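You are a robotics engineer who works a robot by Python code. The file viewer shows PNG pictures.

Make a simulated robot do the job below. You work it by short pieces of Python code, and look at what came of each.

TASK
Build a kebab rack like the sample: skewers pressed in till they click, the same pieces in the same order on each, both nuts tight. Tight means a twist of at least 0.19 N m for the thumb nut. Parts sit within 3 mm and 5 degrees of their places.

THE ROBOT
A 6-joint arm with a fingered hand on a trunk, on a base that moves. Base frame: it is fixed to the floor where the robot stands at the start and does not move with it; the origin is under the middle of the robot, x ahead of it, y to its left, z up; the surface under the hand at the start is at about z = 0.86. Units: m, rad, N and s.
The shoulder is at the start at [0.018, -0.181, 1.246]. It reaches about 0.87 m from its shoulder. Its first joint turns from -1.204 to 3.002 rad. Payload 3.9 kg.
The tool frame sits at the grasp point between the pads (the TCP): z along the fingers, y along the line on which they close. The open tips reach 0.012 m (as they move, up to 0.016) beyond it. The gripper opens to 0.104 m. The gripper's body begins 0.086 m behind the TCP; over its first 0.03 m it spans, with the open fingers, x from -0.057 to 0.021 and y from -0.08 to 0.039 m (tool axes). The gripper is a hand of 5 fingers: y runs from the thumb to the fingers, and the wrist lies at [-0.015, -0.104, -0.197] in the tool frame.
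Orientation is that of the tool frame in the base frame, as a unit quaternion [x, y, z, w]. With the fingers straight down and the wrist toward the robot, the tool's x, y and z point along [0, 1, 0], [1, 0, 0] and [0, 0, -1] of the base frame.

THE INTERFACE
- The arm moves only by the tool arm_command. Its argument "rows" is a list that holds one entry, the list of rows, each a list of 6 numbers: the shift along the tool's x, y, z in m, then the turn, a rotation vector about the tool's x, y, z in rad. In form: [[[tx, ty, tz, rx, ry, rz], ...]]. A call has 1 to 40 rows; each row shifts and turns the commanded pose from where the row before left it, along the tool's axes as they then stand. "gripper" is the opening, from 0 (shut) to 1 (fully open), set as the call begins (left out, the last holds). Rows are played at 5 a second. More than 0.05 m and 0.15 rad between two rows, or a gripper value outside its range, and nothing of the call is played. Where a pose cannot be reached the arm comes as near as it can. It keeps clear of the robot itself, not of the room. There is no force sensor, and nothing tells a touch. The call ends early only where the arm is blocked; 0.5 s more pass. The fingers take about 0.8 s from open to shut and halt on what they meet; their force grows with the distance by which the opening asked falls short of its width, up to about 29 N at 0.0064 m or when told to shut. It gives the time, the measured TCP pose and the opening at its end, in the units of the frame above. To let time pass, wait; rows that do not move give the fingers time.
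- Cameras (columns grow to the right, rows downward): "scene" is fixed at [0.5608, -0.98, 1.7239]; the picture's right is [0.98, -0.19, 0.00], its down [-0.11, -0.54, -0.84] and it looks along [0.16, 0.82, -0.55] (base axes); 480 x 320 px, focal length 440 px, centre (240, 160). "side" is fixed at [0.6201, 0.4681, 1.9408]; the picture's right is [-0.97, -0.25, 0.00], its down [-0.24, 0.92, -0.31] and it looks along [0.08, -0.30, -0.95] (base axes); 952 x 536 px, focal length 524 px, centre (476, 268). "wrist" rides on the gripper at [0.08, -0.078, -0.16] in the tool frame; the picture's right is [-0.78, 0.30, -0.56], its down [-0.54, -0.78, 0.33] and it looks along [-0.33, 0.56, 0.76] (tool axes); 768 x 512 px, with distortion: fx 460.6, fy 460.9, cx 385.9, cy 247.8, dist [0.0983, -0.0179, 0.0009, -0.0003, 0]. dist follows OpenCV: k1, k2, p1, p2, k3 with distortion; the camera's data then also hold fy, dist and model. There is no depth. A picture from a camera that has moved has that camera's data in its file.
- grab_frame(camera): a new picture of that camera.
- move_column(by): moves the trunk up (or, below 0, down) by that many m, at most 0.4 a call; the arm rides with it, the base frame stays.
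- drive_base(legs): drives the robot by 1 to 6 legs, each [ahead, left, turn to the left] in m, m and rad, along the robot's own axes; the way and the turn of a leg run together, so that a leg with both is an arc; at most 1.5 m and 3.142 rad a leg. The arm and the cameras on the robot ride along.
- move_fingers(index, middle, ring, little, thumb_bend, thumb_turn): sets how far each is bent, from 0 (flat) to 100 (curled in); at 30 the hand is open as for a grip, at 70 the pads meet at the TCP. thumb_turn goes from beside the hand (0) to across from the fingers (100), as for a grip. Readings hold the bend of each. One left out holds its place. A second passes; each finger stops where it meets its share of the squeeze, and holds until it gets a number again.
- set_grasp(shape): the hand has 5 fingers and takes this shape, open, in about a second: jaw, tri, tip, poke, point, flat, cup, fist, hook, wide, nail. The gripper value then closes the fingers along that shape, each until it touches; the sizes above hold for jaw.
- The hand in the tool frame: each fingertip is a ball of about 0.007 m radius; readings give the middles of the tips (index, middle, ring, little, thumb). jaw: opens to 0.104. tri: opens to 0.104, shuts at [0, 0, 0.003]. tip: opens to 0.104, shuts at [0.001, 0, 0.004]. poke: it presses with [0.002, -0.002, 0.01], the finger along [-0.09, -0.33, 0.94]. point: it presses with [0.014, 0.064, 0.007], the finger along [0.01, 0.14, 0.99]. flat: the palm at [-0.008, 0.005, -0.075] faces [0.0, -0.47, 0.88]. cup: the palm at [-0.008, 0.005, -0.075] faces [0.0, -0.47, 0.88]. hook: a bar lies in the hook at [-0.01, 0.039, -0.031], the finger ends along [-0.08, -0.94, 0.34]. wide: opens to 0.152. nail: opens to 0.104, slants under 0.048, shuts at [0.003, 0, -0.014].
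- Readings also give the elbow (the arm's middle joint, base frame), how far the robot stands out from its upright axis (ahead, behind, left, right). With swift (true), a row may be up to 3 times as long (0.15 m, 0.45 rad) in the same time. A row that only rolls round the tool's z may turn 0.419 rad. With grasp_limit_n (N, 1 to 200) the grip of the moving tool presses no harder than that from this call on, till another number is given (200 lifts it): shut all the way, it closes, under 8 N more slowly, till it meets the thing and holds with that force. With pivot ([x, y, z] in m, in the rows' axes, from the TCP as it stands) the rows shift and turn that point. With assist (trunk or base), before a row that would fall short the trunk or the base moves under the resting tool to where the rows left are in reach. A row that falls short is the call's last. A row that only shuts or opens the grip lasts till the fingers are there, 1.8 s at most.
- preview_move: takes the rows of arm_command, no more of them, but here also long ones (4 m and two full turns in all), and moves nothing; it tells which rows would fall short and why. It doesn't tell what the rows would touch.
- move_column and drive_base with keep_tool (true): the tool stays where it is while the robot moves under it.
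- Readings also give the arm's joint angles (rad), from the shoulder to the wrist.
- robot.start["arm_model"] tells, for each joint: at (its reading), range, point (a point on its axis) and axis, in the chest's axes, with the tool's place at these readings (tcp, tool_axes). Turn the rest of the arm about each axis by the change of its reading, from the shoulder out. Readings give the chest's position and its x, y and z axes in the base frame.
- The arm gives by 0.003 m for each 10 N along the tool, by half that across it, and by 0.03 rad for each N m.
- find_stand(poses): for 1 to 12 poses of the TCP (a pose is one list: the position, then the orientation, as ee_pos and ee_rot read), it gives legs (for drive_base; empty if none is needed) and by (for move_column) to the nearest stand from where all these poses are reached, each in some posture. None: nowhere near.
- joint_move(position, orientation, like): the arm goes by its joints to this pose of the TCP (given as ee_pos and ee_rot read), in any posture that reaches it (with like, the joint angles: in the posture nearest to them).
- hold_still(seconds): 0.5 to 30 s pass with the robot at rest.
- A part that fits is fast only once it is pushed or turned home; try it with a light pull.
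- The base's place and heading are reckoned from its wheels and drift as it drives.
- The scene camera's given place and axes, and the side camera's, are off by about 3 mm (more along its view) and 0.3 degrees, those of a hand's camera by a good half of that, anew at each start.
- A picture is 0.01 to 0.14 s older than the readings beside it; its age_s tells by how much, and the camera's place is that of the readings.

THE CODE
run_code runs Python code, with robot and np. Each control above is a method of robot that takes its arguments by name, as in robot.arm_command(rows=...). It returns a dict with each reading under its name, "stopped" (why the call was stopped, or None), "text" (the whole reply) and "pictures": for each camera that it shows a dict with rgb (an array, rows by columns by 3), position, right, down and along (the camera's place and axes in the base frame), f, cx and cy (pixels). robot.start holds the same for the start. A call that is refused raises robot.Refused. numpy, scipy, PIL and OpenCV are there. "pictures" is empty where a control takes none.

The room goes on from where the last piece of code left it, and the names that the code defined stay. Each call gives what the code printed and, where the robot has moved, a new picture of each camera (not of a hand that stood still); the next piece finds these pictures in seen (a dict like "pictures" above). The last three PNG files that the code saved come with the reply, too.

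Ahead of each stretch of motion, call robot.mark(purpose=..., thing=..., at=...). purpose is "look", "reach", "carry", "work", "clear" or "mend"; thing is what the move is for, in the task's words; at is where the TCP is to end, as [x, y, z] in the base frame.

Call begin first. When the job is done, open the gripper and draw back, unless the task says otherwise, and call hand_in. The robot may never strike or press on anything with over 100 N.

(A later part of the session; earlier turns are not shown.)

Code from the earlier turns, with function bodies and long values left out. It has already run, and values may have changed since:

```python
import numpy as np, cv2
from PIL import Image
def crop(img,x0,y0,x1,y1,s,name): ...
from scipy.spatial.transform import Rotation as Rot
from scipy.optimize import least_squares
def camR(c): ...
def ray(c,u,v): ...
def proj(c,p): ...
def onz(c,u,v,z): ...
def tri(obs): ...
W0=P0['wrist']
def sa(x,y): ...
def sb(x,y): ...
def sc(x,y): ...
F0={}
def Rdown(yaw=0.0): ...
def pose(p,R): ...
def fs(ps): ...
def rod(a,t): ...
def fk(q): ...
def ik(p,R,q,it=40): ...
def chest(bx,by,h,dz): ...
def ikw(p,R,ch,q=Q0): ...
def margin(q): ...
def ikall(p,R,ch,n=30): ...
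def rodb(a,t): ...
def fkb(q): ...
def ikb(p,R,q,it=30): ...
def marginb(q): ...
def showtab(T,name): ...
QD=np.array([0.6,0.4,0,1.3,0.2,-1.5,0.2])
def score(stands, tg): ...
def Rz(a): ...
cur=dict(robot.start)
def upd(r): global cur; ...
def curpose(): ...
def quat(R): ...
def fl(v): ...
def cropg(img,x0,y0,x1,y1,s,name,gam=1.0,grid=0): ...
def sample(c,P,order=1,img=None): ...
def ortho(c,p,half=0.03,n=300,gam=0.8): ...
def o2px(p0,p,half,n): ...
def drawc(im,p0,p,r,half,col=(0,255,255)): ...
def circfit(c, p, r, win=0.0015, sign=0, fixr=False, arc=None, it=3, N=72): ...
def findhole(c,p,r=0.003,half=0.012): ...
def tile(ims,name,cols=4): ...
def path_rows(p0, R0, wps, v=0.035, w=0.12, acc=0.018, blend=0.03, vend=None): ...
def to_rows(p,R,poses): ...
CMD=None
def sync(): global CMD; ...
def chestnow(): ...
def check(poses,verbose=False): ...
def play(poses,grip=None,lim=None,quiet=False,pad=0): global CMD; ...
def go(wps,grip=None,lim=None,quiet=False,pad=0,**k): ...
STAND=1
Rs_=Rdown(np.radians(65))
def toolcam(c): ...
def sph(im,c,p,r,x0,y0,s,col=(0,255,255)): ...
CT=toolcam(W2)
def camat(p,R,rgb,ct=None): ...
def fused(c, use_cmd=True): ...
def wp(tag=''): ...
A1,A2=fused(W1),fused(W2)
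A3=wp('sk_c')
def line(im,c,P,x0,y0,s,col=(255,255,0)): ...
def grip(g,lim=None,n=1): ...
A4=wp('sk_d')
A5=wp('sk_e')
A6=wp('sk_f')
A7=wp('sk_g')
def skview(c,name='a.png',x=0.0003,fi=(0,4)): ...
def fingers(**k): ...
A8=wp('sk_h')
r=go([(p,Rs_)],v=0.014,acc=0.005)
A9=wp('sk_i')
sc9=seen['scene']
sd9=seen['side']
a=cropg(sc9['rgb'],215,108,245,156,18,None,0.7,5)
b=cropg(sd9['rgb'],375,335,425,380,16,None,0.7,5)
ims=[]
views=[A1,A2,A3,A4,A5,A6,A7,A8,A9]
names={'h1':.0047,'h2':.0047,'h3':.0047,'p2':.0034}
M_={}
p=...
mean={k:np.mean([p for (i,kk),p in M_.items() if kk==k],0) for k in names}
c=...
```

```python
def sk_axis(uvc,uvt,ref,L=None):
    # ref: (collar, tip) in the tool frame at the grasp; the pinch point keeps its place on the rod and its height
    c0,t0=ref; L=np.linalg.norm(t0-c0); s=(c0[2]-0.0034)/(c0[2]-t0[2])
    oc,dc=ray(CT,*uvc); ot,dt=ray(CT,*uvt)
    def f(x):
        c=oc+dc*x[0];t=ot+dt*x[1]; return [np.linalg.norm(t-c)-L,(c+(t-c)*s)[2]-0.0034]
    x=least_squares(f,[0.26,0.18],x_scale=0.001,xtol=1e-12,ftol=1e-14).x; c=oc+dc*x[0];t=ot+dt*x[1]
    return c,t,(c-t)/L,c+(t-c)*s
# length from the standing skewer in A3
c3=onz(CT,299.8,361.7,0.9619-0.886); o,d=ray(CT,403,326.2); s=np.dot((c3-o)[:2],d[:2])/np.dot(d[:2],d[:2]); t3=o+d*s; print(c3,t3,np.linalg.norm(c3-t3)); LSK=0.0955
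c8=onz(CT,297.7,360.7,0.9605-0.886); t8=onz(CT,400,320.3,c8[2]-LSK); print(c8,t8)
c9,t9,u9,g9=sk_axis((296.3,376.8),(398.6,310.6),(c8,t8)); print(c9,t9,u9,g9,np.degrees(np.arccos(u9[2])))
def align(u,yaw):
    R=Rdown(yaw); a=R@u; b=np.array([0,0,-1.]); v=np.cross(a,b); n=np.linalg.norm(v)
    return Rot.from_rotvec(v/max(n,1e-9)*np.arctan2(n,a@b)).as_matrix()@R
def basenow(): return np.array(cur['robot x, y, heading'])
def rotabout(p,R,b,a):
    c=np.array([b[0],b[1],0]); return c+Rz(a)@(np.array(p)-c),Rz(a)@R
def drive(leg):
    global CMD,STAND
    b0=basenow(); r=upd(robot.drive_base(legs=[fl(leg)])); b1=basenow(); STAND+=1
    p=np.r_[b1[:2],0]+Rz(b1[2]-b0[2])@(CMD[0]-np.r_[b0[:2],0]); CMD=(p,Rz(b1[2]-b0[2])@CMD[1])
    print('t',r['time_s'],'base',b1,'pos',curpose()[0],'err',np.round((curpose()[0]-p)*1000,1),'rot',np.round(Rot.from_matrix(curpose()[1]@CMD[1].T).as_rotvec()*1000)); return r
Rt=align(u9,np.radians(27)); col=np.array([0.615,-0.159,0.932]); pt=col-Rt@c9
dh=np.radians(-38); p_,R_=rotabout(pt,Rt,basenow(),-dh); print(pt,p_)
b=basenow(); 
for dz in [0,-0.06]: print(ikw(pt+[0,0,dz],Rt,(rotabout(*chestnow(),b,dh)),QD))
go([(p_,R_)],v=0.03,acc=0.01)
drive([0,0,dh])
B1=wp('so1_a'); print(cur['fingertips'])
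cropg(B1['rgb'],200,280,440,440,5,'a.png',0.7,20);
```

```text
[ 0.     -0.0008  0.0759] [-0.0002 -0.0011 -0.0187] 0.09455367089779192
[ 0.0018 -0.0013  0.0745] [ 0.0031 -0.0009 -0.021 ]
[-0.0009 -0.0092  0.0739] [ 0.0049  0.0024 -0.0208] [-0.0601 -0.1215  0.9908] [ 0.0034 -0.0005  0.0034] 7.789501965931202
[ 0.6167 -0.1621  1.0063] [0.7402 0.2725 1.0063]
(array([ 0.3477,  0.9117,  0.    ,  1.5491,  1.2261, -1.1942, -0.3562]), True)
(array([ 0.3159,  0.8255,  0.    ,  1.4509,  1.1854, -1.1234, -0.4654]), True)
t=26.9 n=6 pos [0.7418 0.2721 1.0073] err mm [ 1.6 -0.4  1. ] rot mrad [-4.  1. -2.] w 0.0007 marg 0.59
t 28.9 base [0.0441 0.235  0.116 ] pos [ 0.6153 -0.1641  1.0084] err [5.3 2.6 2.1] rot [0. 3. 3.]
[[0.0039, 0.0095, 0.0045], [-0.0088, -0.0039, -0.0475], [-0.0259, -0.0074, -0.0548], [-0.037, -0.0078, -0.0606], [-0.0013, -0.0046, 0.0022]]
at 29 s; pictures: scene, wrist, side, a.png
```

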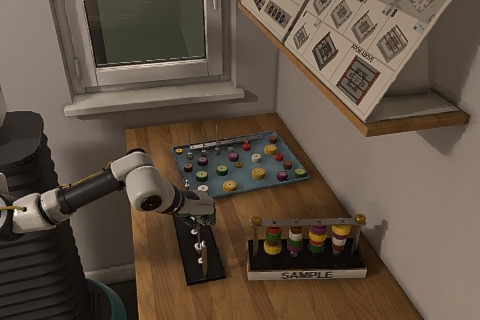

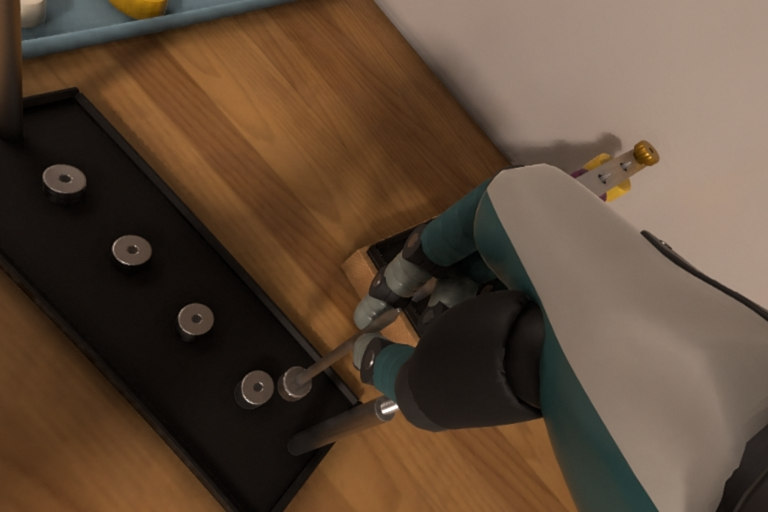

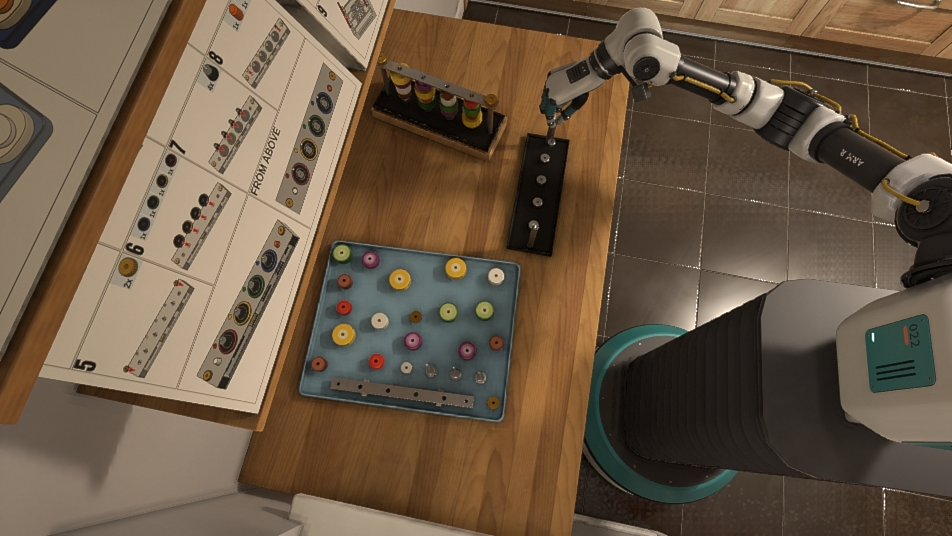

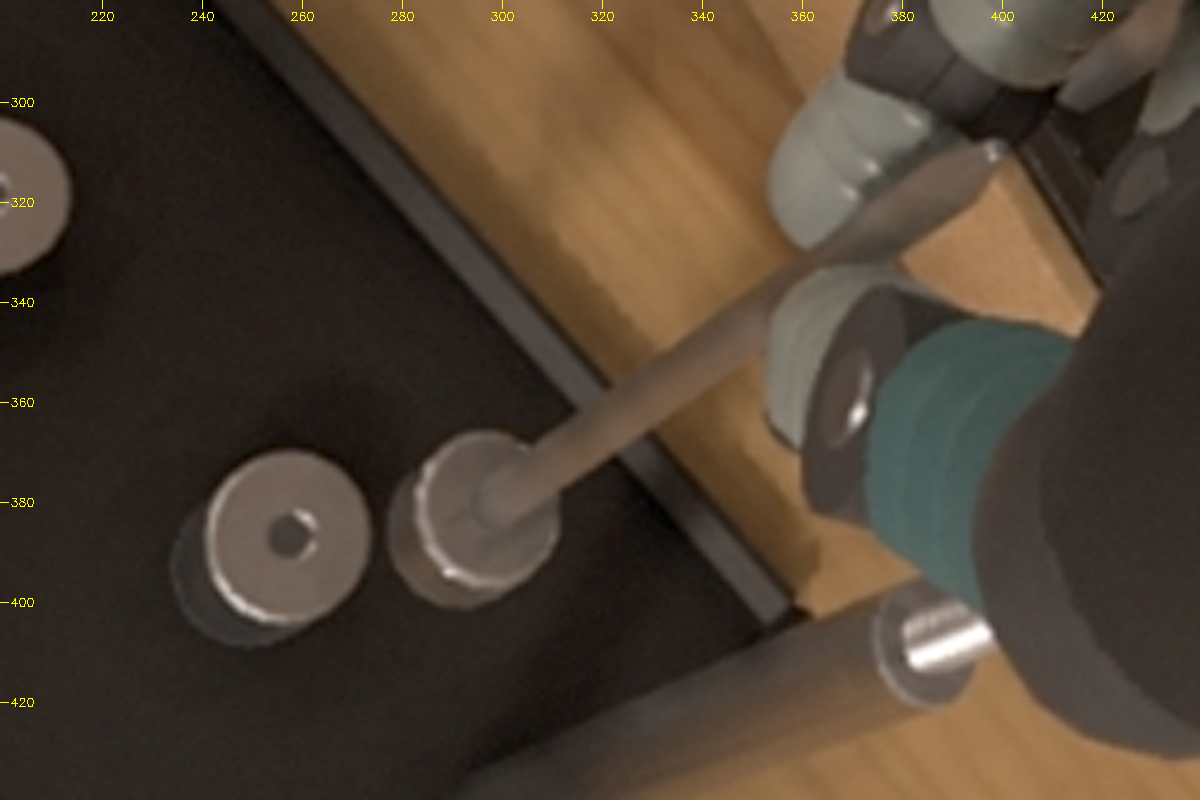

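```python
def resync(c):
    global CMD
    raw=c['raw']; R=c['ee'][1]; p=(raw['position']-R@CT['position']+raw['ee'][0])/2
    CMD=(p,R); raw['cmd']=CMD; return fused(raw)
B1=resync(B1); print(CMD[0])
ZS=0.8788
def sockets(c,guess,ks=range(4),z=None):
    out={};ims=[]
    for i in ks:
        g=np.r_[guess[i][:2],z or ZS]; uv=proj(c,g)
        if not(15<uv[0]<750 and 15<uv[1]<500): continue
        p,rr,e=findhole(c,g,0.0027,0.009); p2,r2,e2=circfit(c,p,0.0102,0.0015,-1)
        print('so',i+1,p2,round(r2*1000,2),round(e2,2),'hole off',np.round((p-p2)[:2]*1000,2),round(rr*1000,2)); out[i]=p2
        ims.append(drawc(ortho(c,p2,0.018,200),p2,p2,r2,0.018))
    return out,ims
so,ims=sockets(B1,[F0[f'so{i}']+[-0.004,-0.001,0] for i in (1,2,3,4)])
print([np.linalg.norm(so[i+1]-so[i]) for i in range(3)])
def collar(c,uv,z):
    ct=dict(CT);ct['rgb']=c['rgb']; p=onz(CT,*uv,z)
    return ct,p
def virt(c,R,rgb=None):
    # the camera in a frame turned by R (so that a tilted circle lies level)
    d=dict(c); d['position']=R@c['position']
    for k in('right','down','along'): d[k]=R@c[k]
    if rgb is not None: d['rgb']=rgb
    return d
def skfit(c,uvc,uvt,ref):
    cc,tt,u,g=sk_axis(uvc,uvt,ref); R=align(u,0); v=virt(CT,R,c['rgb'])
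    p,rr,e=circfit(v,R@cc,0.0078,0.0012,0); im=drawc(ortho(v,p,0.015,400,0.6),p,p,rr,0.015)
    uvc=proj(v,p); cc,tt,u,g=sk_axis(uvc,uvt,ref); print('collar px',uvc,'r',round(rr*1000,2),round(e,2),'c',cc,'u',u,'pinch',g)
    return cc,u,im
cc,u,im=skfit(B1,(297.5,381.7),(398.5,310),(c8,t8))
tile(ims+[im],'a.png',3)
p,R=B1['ee']; print('collar world',p+R@cc,'axis',R@u,'pin',p+R@(cc+u*0.019))
```

```text
[ 0.6158 -0.1642  1.0077]
so 1 [ 0.6184 -0.1534  0.8788] 10.13 0.03 hole off [-0.02  0.01] 2.56
so 2 [ 0.607  -0.113   0.8788] 10.09 0.67 hole off [-0.37  0.63] 6.81
so 3 [ 0.5763 -0.0948  0.8788] 9.94 0.62 hole off [ 0.04 -0.21] 52.84
so 4 [0.6062 0.0134 0.8788] 10.0 0.06 hole off [-0.01  0.03] 2.64
[np.float64(0.04193434948573307), np.float64(0.03570948131651018), np.float64(0.11223134736655098)]
collar px [297.3663 381.2025] r 8.04 0.05 c [-0.0023 -0.011   0.0736] u [-0.0756 -0.1429  0.9868] pinch [ 0.0031 -0.0008  0.0034]
collar world [ 0.6131 -0.1629  0.9334] axis [-0.0129 -0.0215 -0.9997] pin [ 0.6128 -0.1633  0.9144]
at 29 s; pictures: a.png
```

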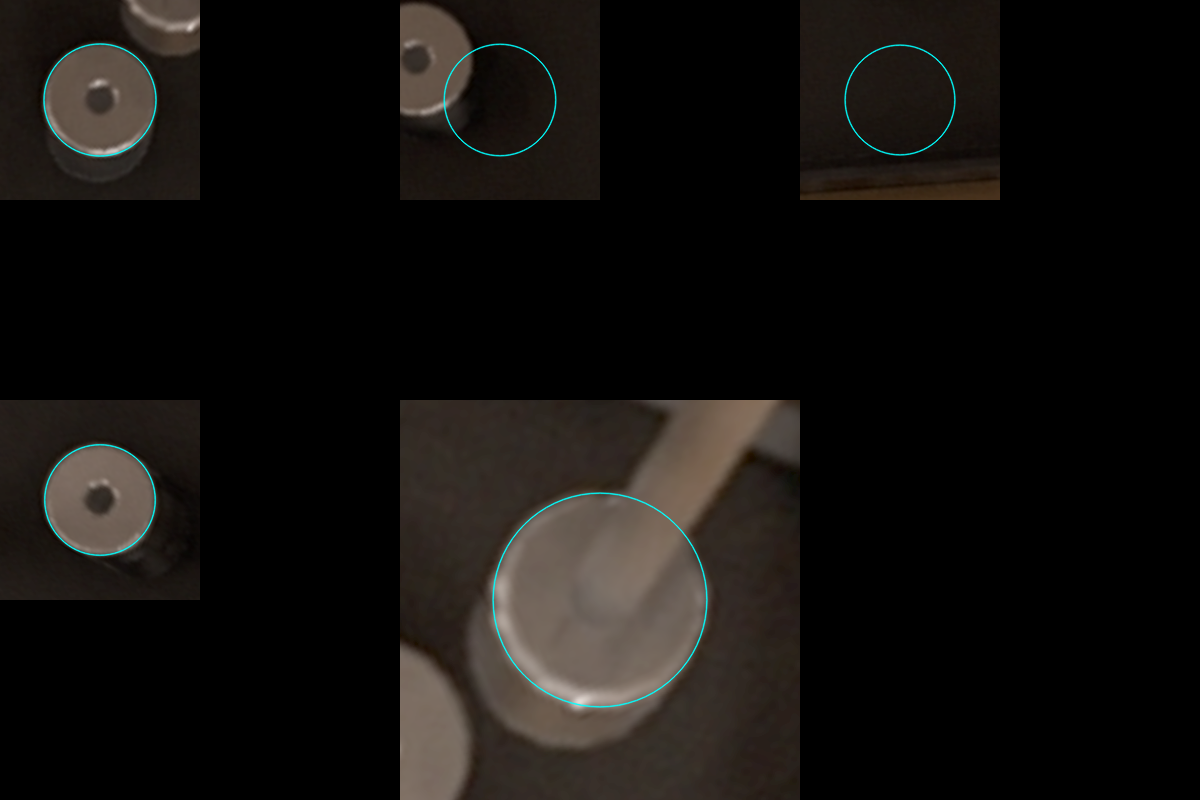

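```python
ZS=0.8778
def finddisc(c,p,r,half=0.025):
    n=int(2*half/0.0004)|1; res=2*half/(n-1); im=np.log(ortho(c,p,half,n,1.0).astype(float).sum(2)+30).astype(np.float32)
    m=int(r*1.3/res); yy,xx=np.mgrid[-m:m+1,-m:m+1]*res; rr=np.hypot(xx,yy)
    k=((rr<r*0.95)&(rr>r*0.5)).astype(np.float32); k2=((rr>r*1.05)&(rr<r*1.3)).astype(np.float32); k=k/k.sum()-k2/k2.sum()
    d=cv2.filter2D(im,-1,k)[m:-m,m:-m]; i,j=np.unravel_index(d.argmax(),d.shape)
    return np.array([p[0]+half-(i+m)*res,p[1]+half-(j+m)*res,p[2]])
def sockets(c,guess,ks=range(4),z=None,half=0.025):
    out={};ims=[]
    for i in ks:
        g=np.r_[guess[i][:2],z or ZS]; uv=proj(c,g)
        if not(15<uv[0]<750 and 15<uv[1]<500): continue
        p=finddisc(c,g,0.0102,half) if half else g
        p2,r2,e2=circfit(c,p,0.0102,0.0015,-1)
        print('so',i+1,p2,round(r2*1000,2),round(e2,2)); out[i]=p2
        ims.append(drawc(ortho(c,p2,0.018,240),p2,p2,r2,0.018))
    return out,ims
so,ims=sockets(B1,[F0[f'so{i}']+[-0.001,0.005,0] for i in (1,2,3,4)])
print([np.linalg.norm(so[i+1]-so[i]) for i in range(3)])
yaw=np.radians(27); Rt=align(u,yaw); pt=so[0]+[0,0,0.025]-Rt@cc
robot.mark(purpose='carry',thing='skewer',at=fl(pt-[0,0,0.017]))
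go([(pt,Rt)],v=0.012,acc=0.005)
B2=wp('so1_b'); so2,ims=sockets(B2,so,half=0)
cc,u,im=skfit(B2,(297.5,381.7),(398.5,310),(c8,t8))
p,R=B2['ee']; print('collar world',p+R@cc,'axis',R@u,'pin',p+R@(cc+u*0.019))
tile([cropg(B2['rgb'],240,290,420,420,5,None,0.7,20),np.vstack(ims[:1]+[cv2.resize(im,(240,240))])],'a.png',2)
```

```text
so 1 [ 0.6188 -0.1535  0.8778] 10.17 0.03
so 2 [ 0.6147 -0.0977  0.8778] 10.15 0.04
so 3 [ 0.6106 -0.0419  0.8778] 10.11 0.05
so 4 [0.6066 0.014  0.8778] 10.04 0.06
[np.float64(0.0559545475886182), np.float64(0.05591865522847733), np.float64(0.05598342604052817)]
t=30.3 n=5 pos [ 0.6218 -0.1567  0.9752] err mm [ 1.2 -0.4 -1.9] rot mrad [-7.  7. -5.] w 0.0007 marg 0.81
so 1 [ 0.6187 -0.1536  0.8778] 10.12 0.06
so 2 [ 0.6148 -0.0979  0.8778] 10.13 0.04
so 3 [ 0.6108 -0.0422  0.8778] 10.07 0.05
so 4 [0.6068 0.0133 0.8778] 10.01 0.06
collar px [296.5229 380.2413] r 8.04 0.06 c [-0.0017 -0.0107  0.0736] u [-0.0693 -0.1402  0.9877] pinch [ 0.0032 -0.0007  0.0034]
collar world [ 0.6195 -0.1537  0.9017] axis [-0.0052 -0.0004 -1.    ] pin [ 0.6194 -0.1537  0.8827]
at 30 s; pictures: scene, wrist, side, a.png
```

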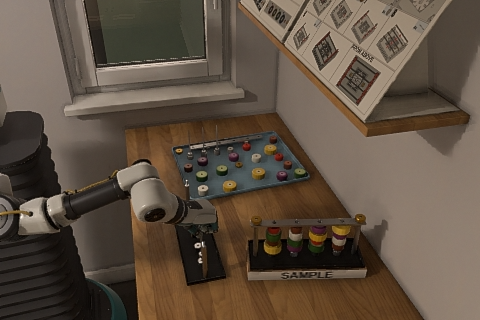

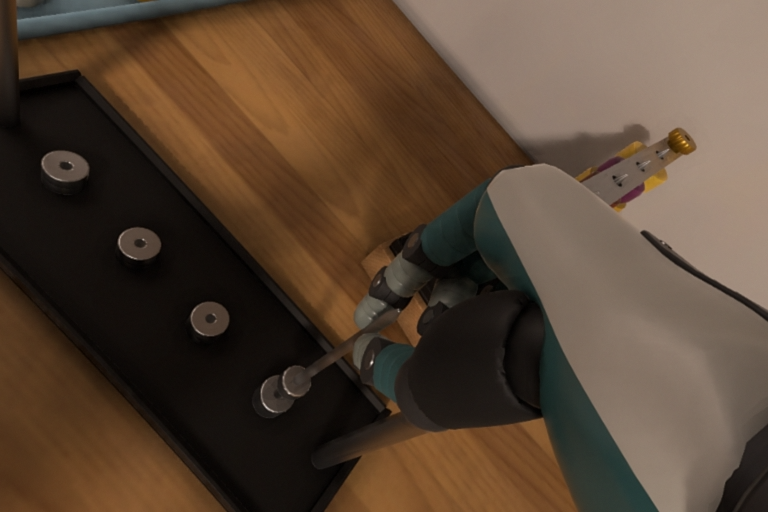

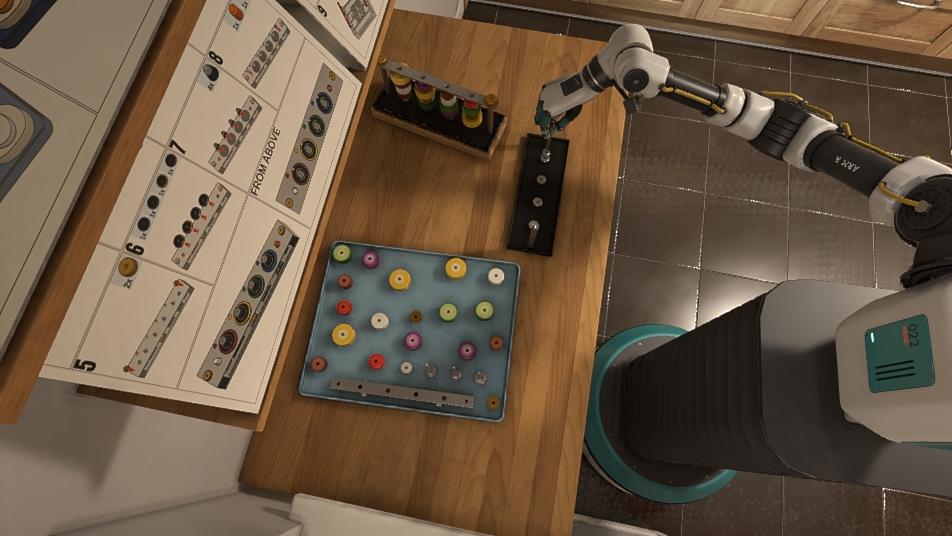

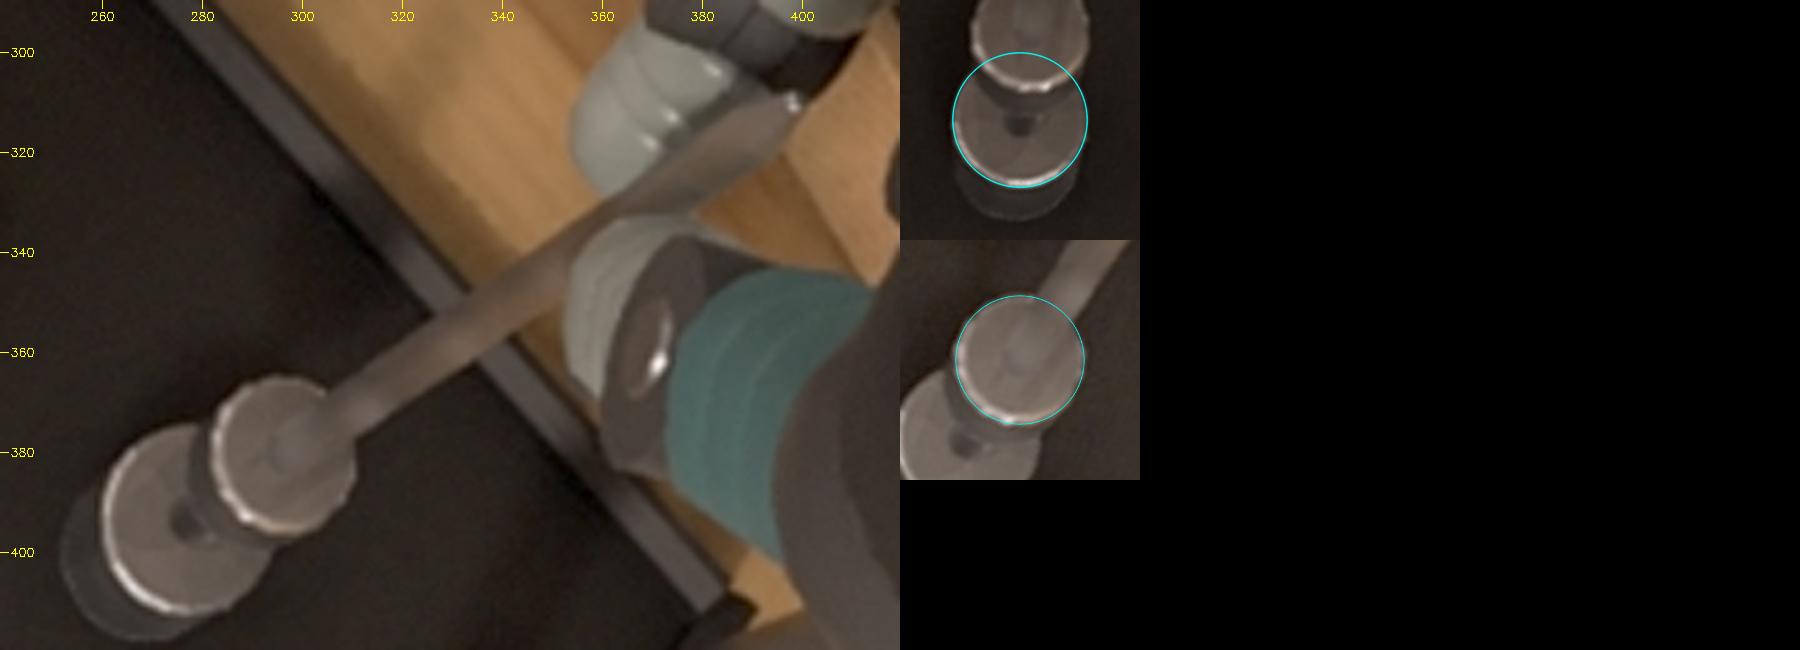

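```python
robot.mark(purpose='work',thing='skewer',at=fl(CMD[0]-[0,0,0.018]))
pt=CMD[0]+[-0.0003,0,-0.016]
go([(pt,CMD[1])],v=0.004,acc=0.002); print(cur['fingertips'],cur['gripper_width'])
B3=wp('so1_c'); so3,ims=sockets(B3,so,half=0)
cc,u,im=skfit(B3,(297.5,381.7),(398.5,310),(c8,t8))
p,R=B3['ee']; print('collar world',p+R@cc,'axis',R@u)
tile([cropg(B3['rgb'],240,290,420,420,5,None,0.7,20),np.vstack(ims[:1]+[cv2.resize(im,(240,240))])],'a.png',2)
```

```text
t=31.9 n=6 pos [ 0.6205 -0.1554  0.9605] err mm [ 0.2  0.9 -0.6] rot mrad [-5.  6. -3.] w 0.0003 marg 0.86
[[0.0039, 0.0095, 0.0045], [-0.0088, -0.0039, -0.0475], [-0.0259, -0.0074, -0.0548], [-0.037, -0.0078, -0.0606], [-0.0013, -0.0046, 0.0022]] 0.0003
so 1 [ 0.6192 -0.1527  0.8778] 10.13 0.05
so 2 [ 0.6151 -0.097   0.8778] 10.11 0.03
so 3 [ 0.6109 -0.0413  0.8778] 10.05 0.04
so 4 [0.6068 0.0142 0.8778] 10.01 0.05
collar px [298.8789 380.861 ] r 8.04 0.09 c [-0.003  -0.0105  0.0736] u [-0.0829 -0.1376  0.987 ] pinch [ 0.0029 -0.0007  0.0034]
collar world [ 0.6198 -0.1525  0.8864] axis [ 0.0026 -0.0107 -0.9999]
at 32 s; pictures: scene, wrist, side, a.png
```

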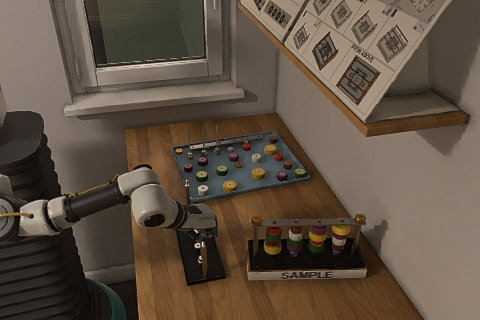

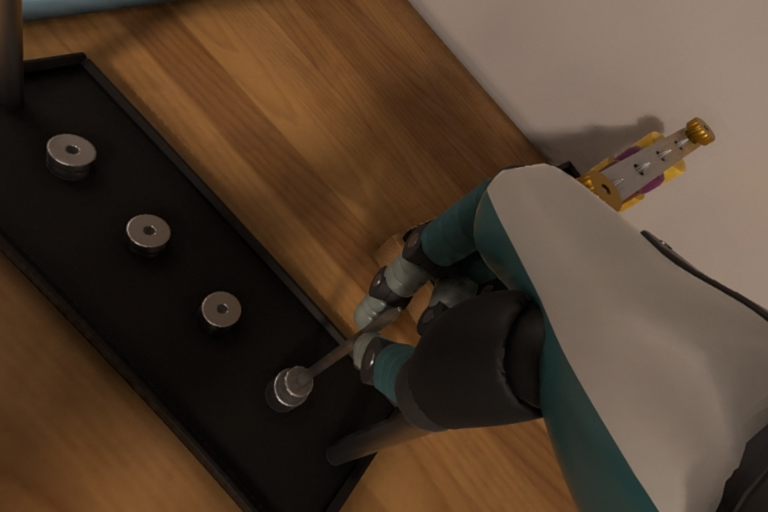

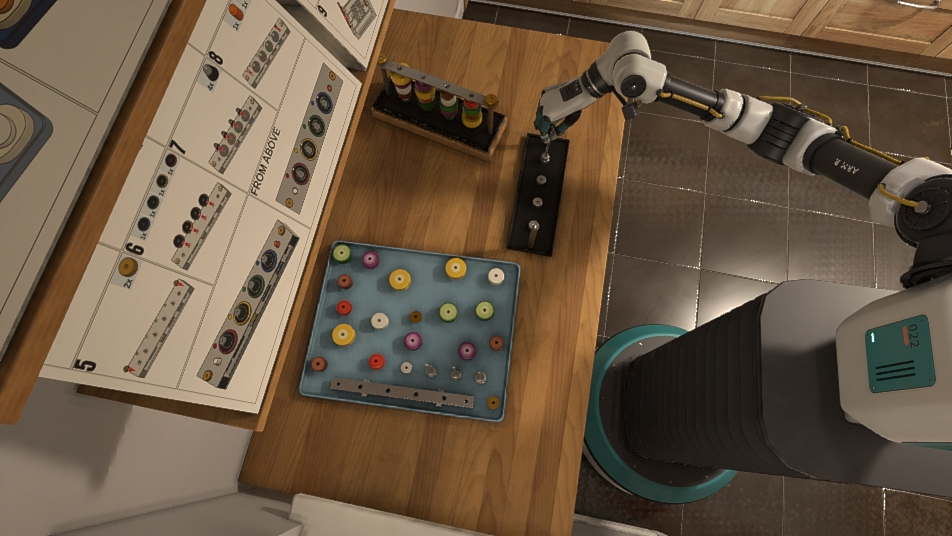

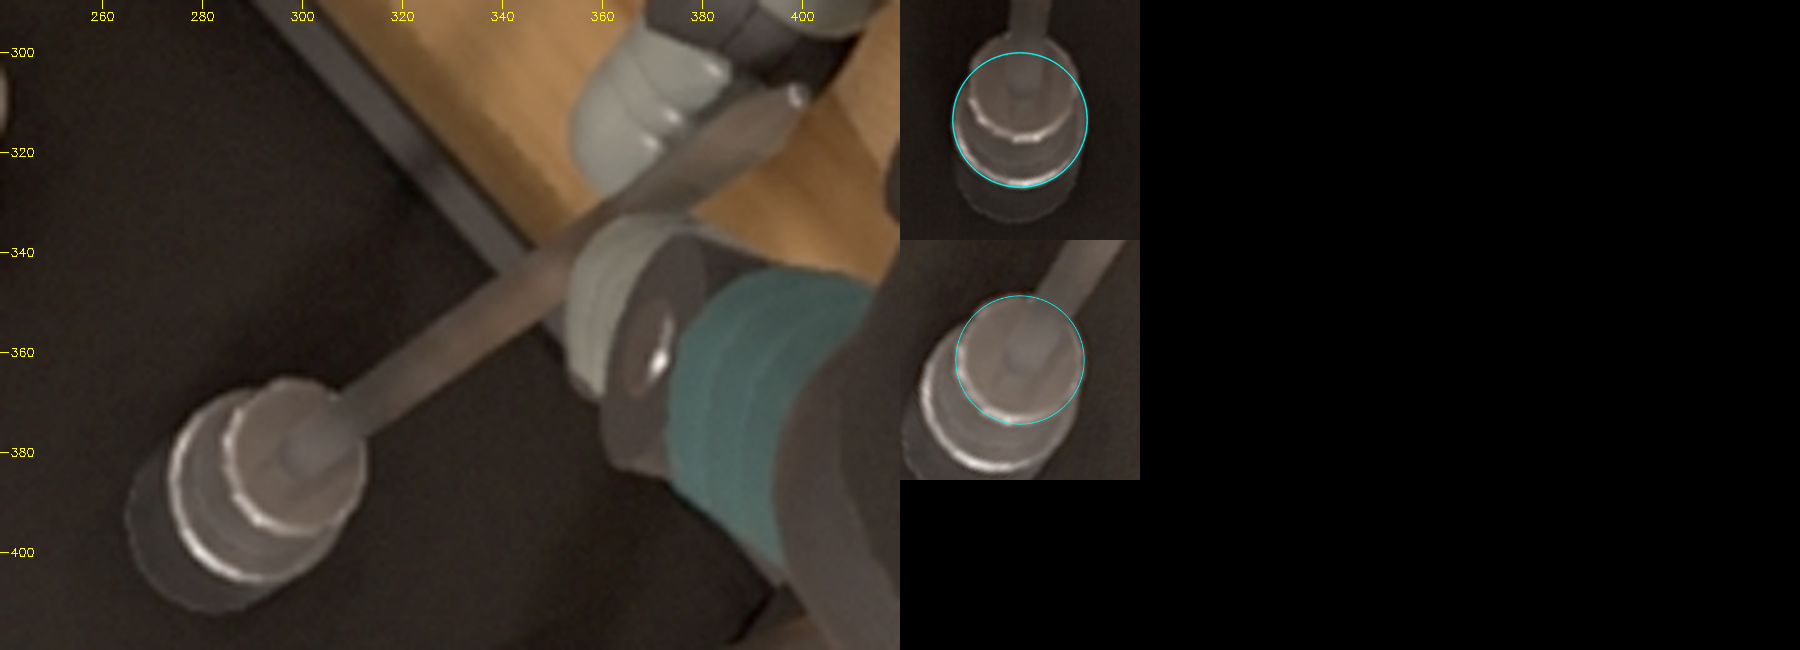

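```python
def seat(c,k,uv0=None,show=True):
    # height of the collar's top over the socket's rim, both taken as on one upright axis
    s,ims=sockets(c,so,half=0)
    ks=[i for i in s if i!=k]; s0=s[k]
    p,rr,e=circfit(c,s0+[0,0,0.009],0.008,0.0012,0,fixr=True)
    o,d=ray(c,*proj(c,p)); t=np.dot((s0-o)[:2],d[:2])/np.dot(d[:2],d[:2]); q=o+d*t
    sc=np.linalg.norm(s[3]-s[0])/0.168
    print('collar over rim mm',round((q[2]-s0[2])*1000,2),'side off',np.round((q-s0)[:2]*1000,2),'tool over rim',round(((c['position'][2]-ZS)/sc-(c['position'][2]-c['ee'][0][2]))*1000,2))
    return drawc(ortho(c,p,0.016,400,0.6),p,p,rr,0.016)
seat(B3,0)
go([(CMD[0]+[0,0,-0.006],CMD[1])],v=0.002,acc=0.002); print(cur['fingertips'],cur['gripper_width'])
B4=wp('so1_d'); im=seat(B4,0)
tile([cropg(B4['rgb'],250,290,420,420,5,None,0.7,20),im],'a.png',2)
```

```text
so 1 [ 0.6192 -0.1527  0.8778] 10.13 0.05
so 2 [ 0.6151 -0.097   0.8778] 10.11 0.03
so 3 [ 0.6109 -0.0413  0.8778] 10.05 0.04
so 4 [0.6068 0.0142 0.8778] 10.01 0.05
collar over rim mm 9.67 side off [0.03 0.24] tool over rim 83.88
t=33.0 n=4 pos [ 0.6204 -0.1568  0.9571] err mm [ 0.1 -0.5  2. ] rot mrad [-6.  6.  2.] w 0.0001 marg 0.87
[[0.0039, 0.0095, 0.0045], [-0.0088, -0.0039, -0.0475], [-0.0259, -0.0074, -0.0548], [-0.037, -0.0078, -0.0606], [-0.0023, -0.0039, 0.0019]] 0.0001
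so 1 [ 0.6183 -0.1532  0.8778] 10.15 0.06
so 2 [ 0.6142 -0.0976  0.8778] 10.1 0.04
so 3 [ 0.6101 -0.0419  0.8778] 10.06 0.05
so 4 [0.6059 0.0136 0.8778] 10.0 0.06
collar over rim mm 8.03 side off [-0.   -0.01] tool over rim 79.47
at 33 s; pictures: scene, wrist, side, a.png
```

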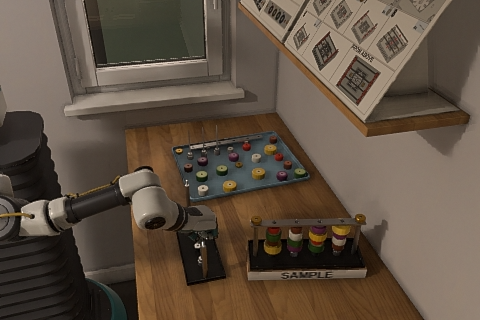

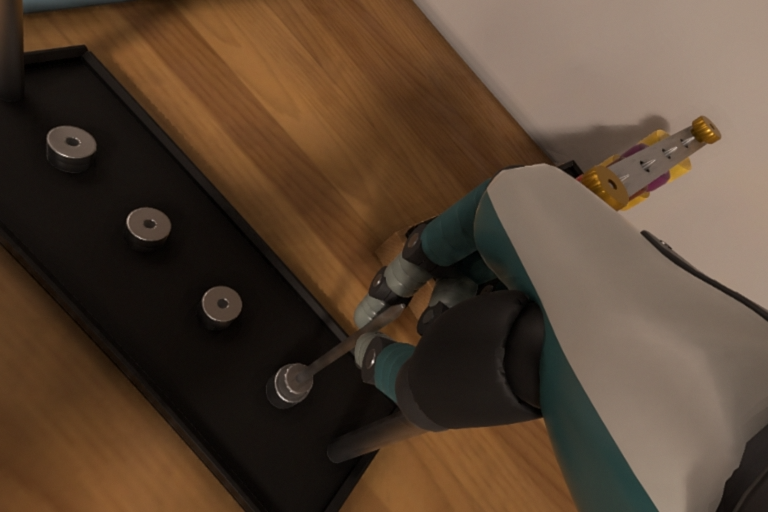

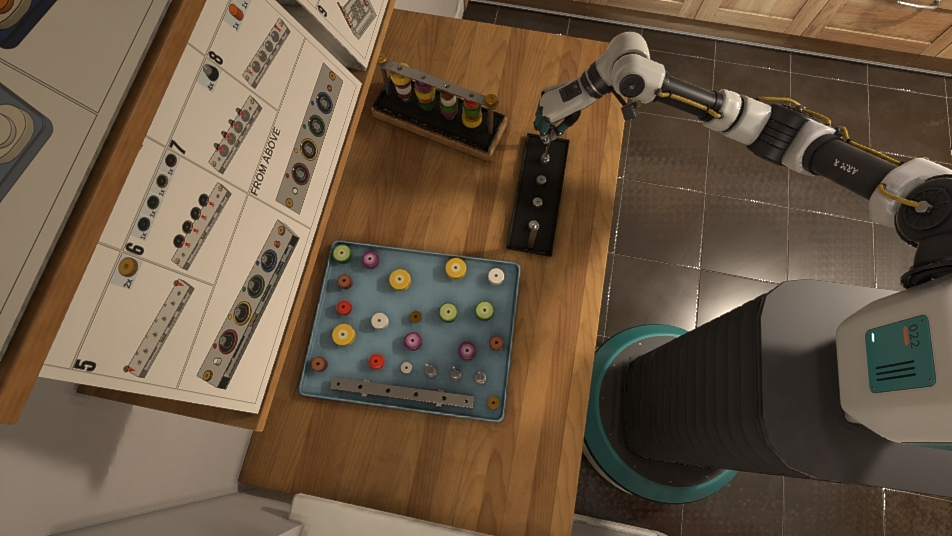

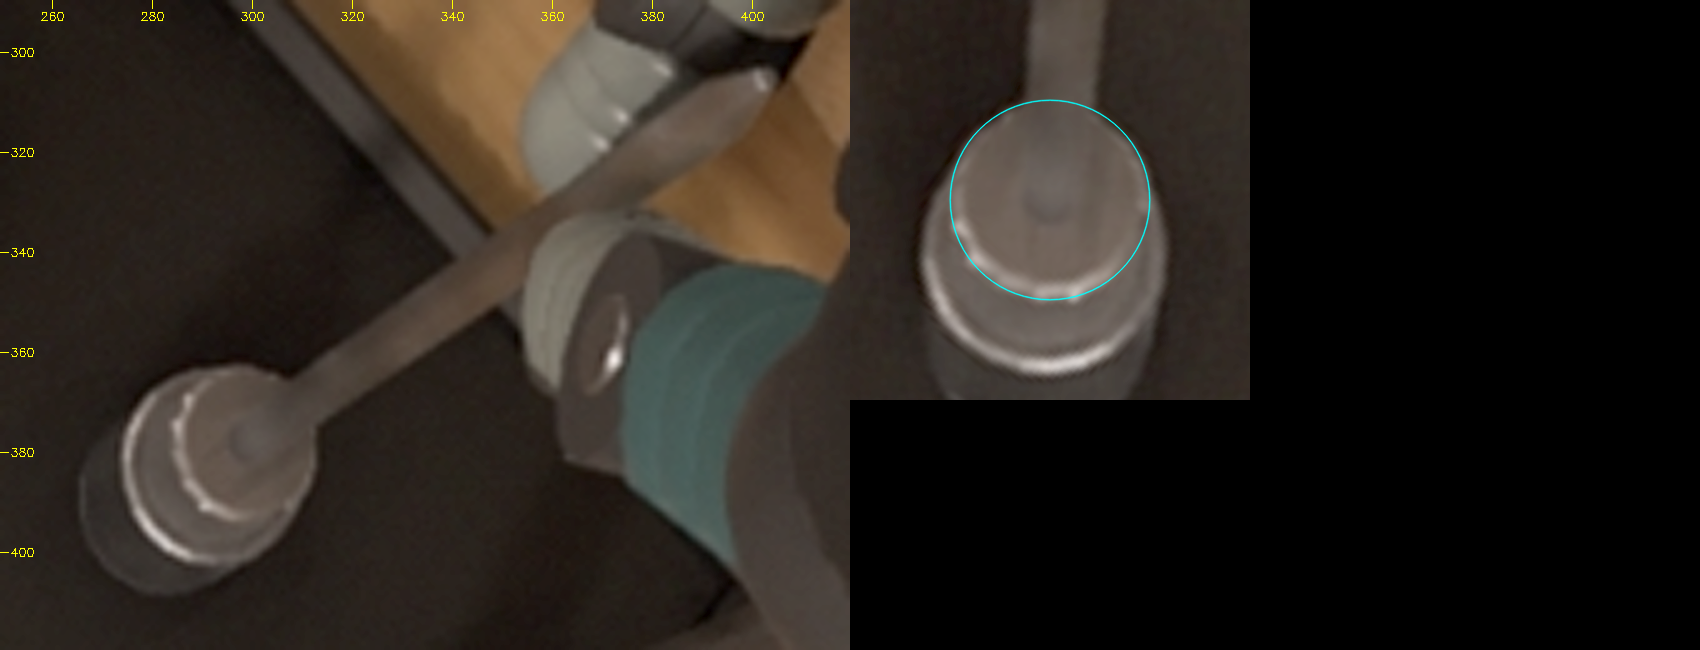

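```python
go([(CMD[0]+[0,0,0.007],CMD[1])],v=0.003,acc=0.002); print(cur['fingertips'],cur['gripper_width'])
B5=wp('so1_e'); im=seat(B5,0)
tile([cropg(B5['rgb'],250,290,420,420,5,None,0.7,20),im],'a.png',2)
```

```text
t=34.1 n=4 pos [ 0.6209 -0.1555  0.9601] err mm [ 0.6  0.8 -2. ] rot mrad [-5.  7.  5.] w 0.0003 marg 0.87
[[0.0039, 0.0095, 0.0045], [-0.0088, -0.0039, -0.0475], [-0.0259, -0.0074, -0.0548], [-0.037, -0.0078, -0.0606], [-0.0016, -0.0047, 0.0022]] 0.0003
so 1 [ 0.6188 -0.153   0.8778] 10.16 0.06
so 2 [ 0.6146 -0.097   0.8778] 10.15 0.05
so 3 [ 0.6105 -0.0411  0.8778] 10.12 0.04
so 4 [0.6062 0.0148 0.8778] 10.06 0.05
collar over rim mm 8.25 side off [-0.01 -0.09] tool over rim 82.38
at 34 s; pictures: scene, wrist, side, a.png
```

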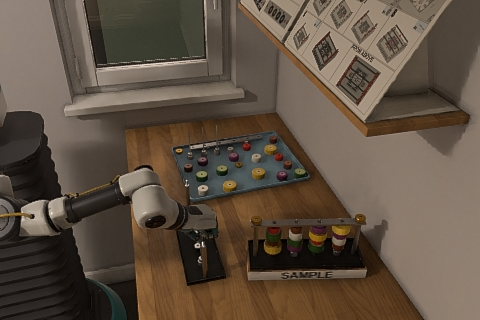

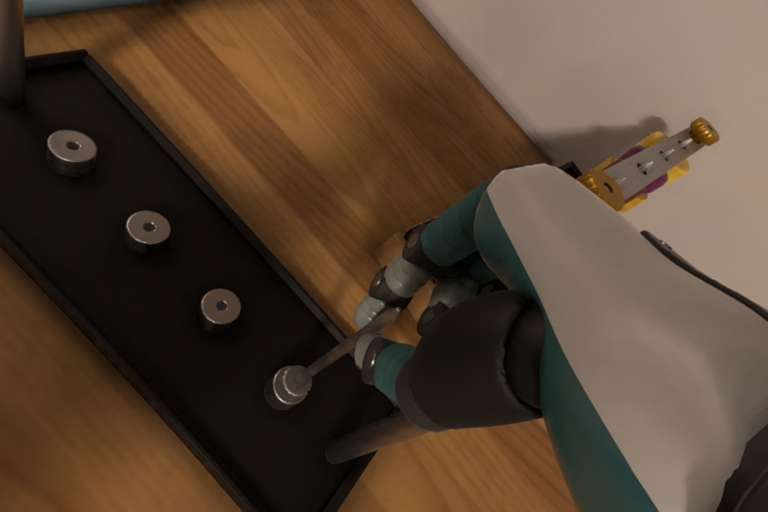

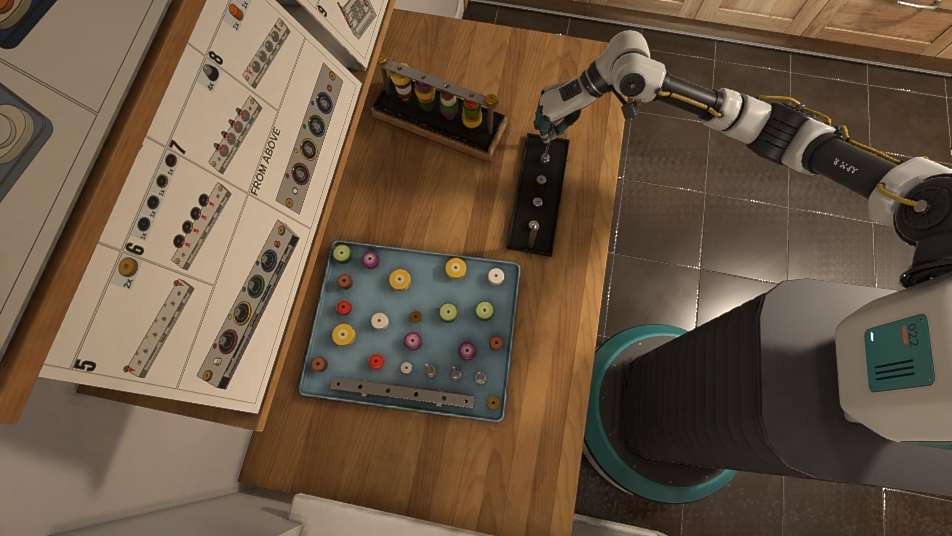

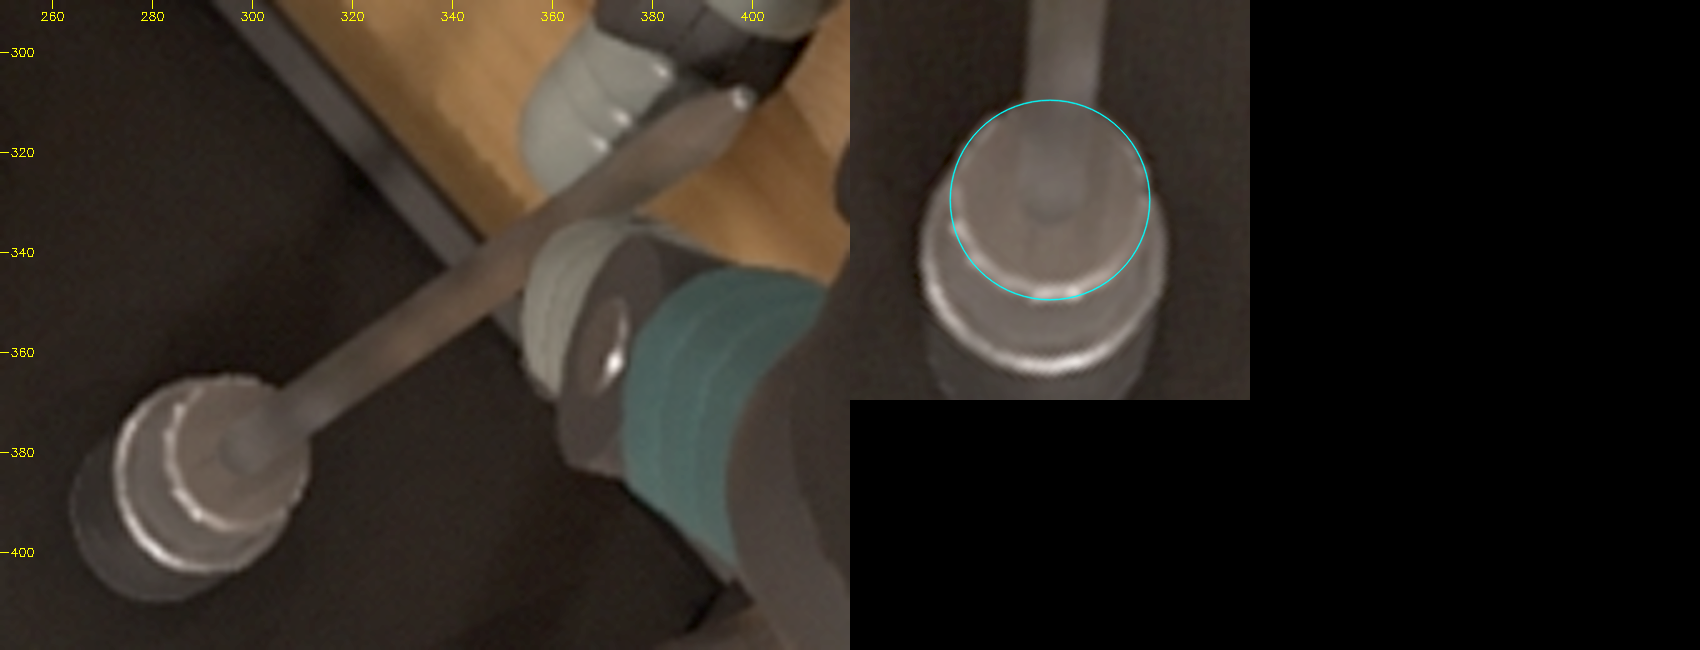

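```python
go([(CMD[0]+[0,0,0.0035],CMD[1])],v=0.002,acc=0.002); print(cur['fingertips'],cur['gripper_width'])
B6=wp('so1_f'); im=seat(B6,0); print(CMD[0])
tile([cropg(B6['rgb'],250,290,420,420,5,None,0.7,20),im],'a.png',2)
```

```text
t=35.0 n=2 pos [ 0.62   -0.1557  0.965 ] err mm [-0.3  0.6 -0.6] rot mrad [-6.  6.  4.] w 0.0001 marg 0.87
[[0.0039, 0.0095, 0.0045], [-0.0088, -0.0039, -0.0475], [-0.0259, -0.0074, -0.0548], [-0.037, -0.0078, -0.0606], [-0.0016, -0.0047, 0.0022]] 0.0001
so 1 [ 0.6182 -0.1534  0.8778] 10.2 0.05
so 2 [ 0.6141 -0.0974  0.8778] 10.17 0.04
so 3 [ 0.6099 -0.0415  0.8778] 10.12 0.04
so 4 [0.6058 0.0143 0.8778] 10.05 0.07
collar over rim mm 8.13 side off [-0.   -0.02] tool over rim 87.39
[ 0.6203 -0.1563  0.9656]
at 35 s; pictures: scene, wrist, side, a.png
```

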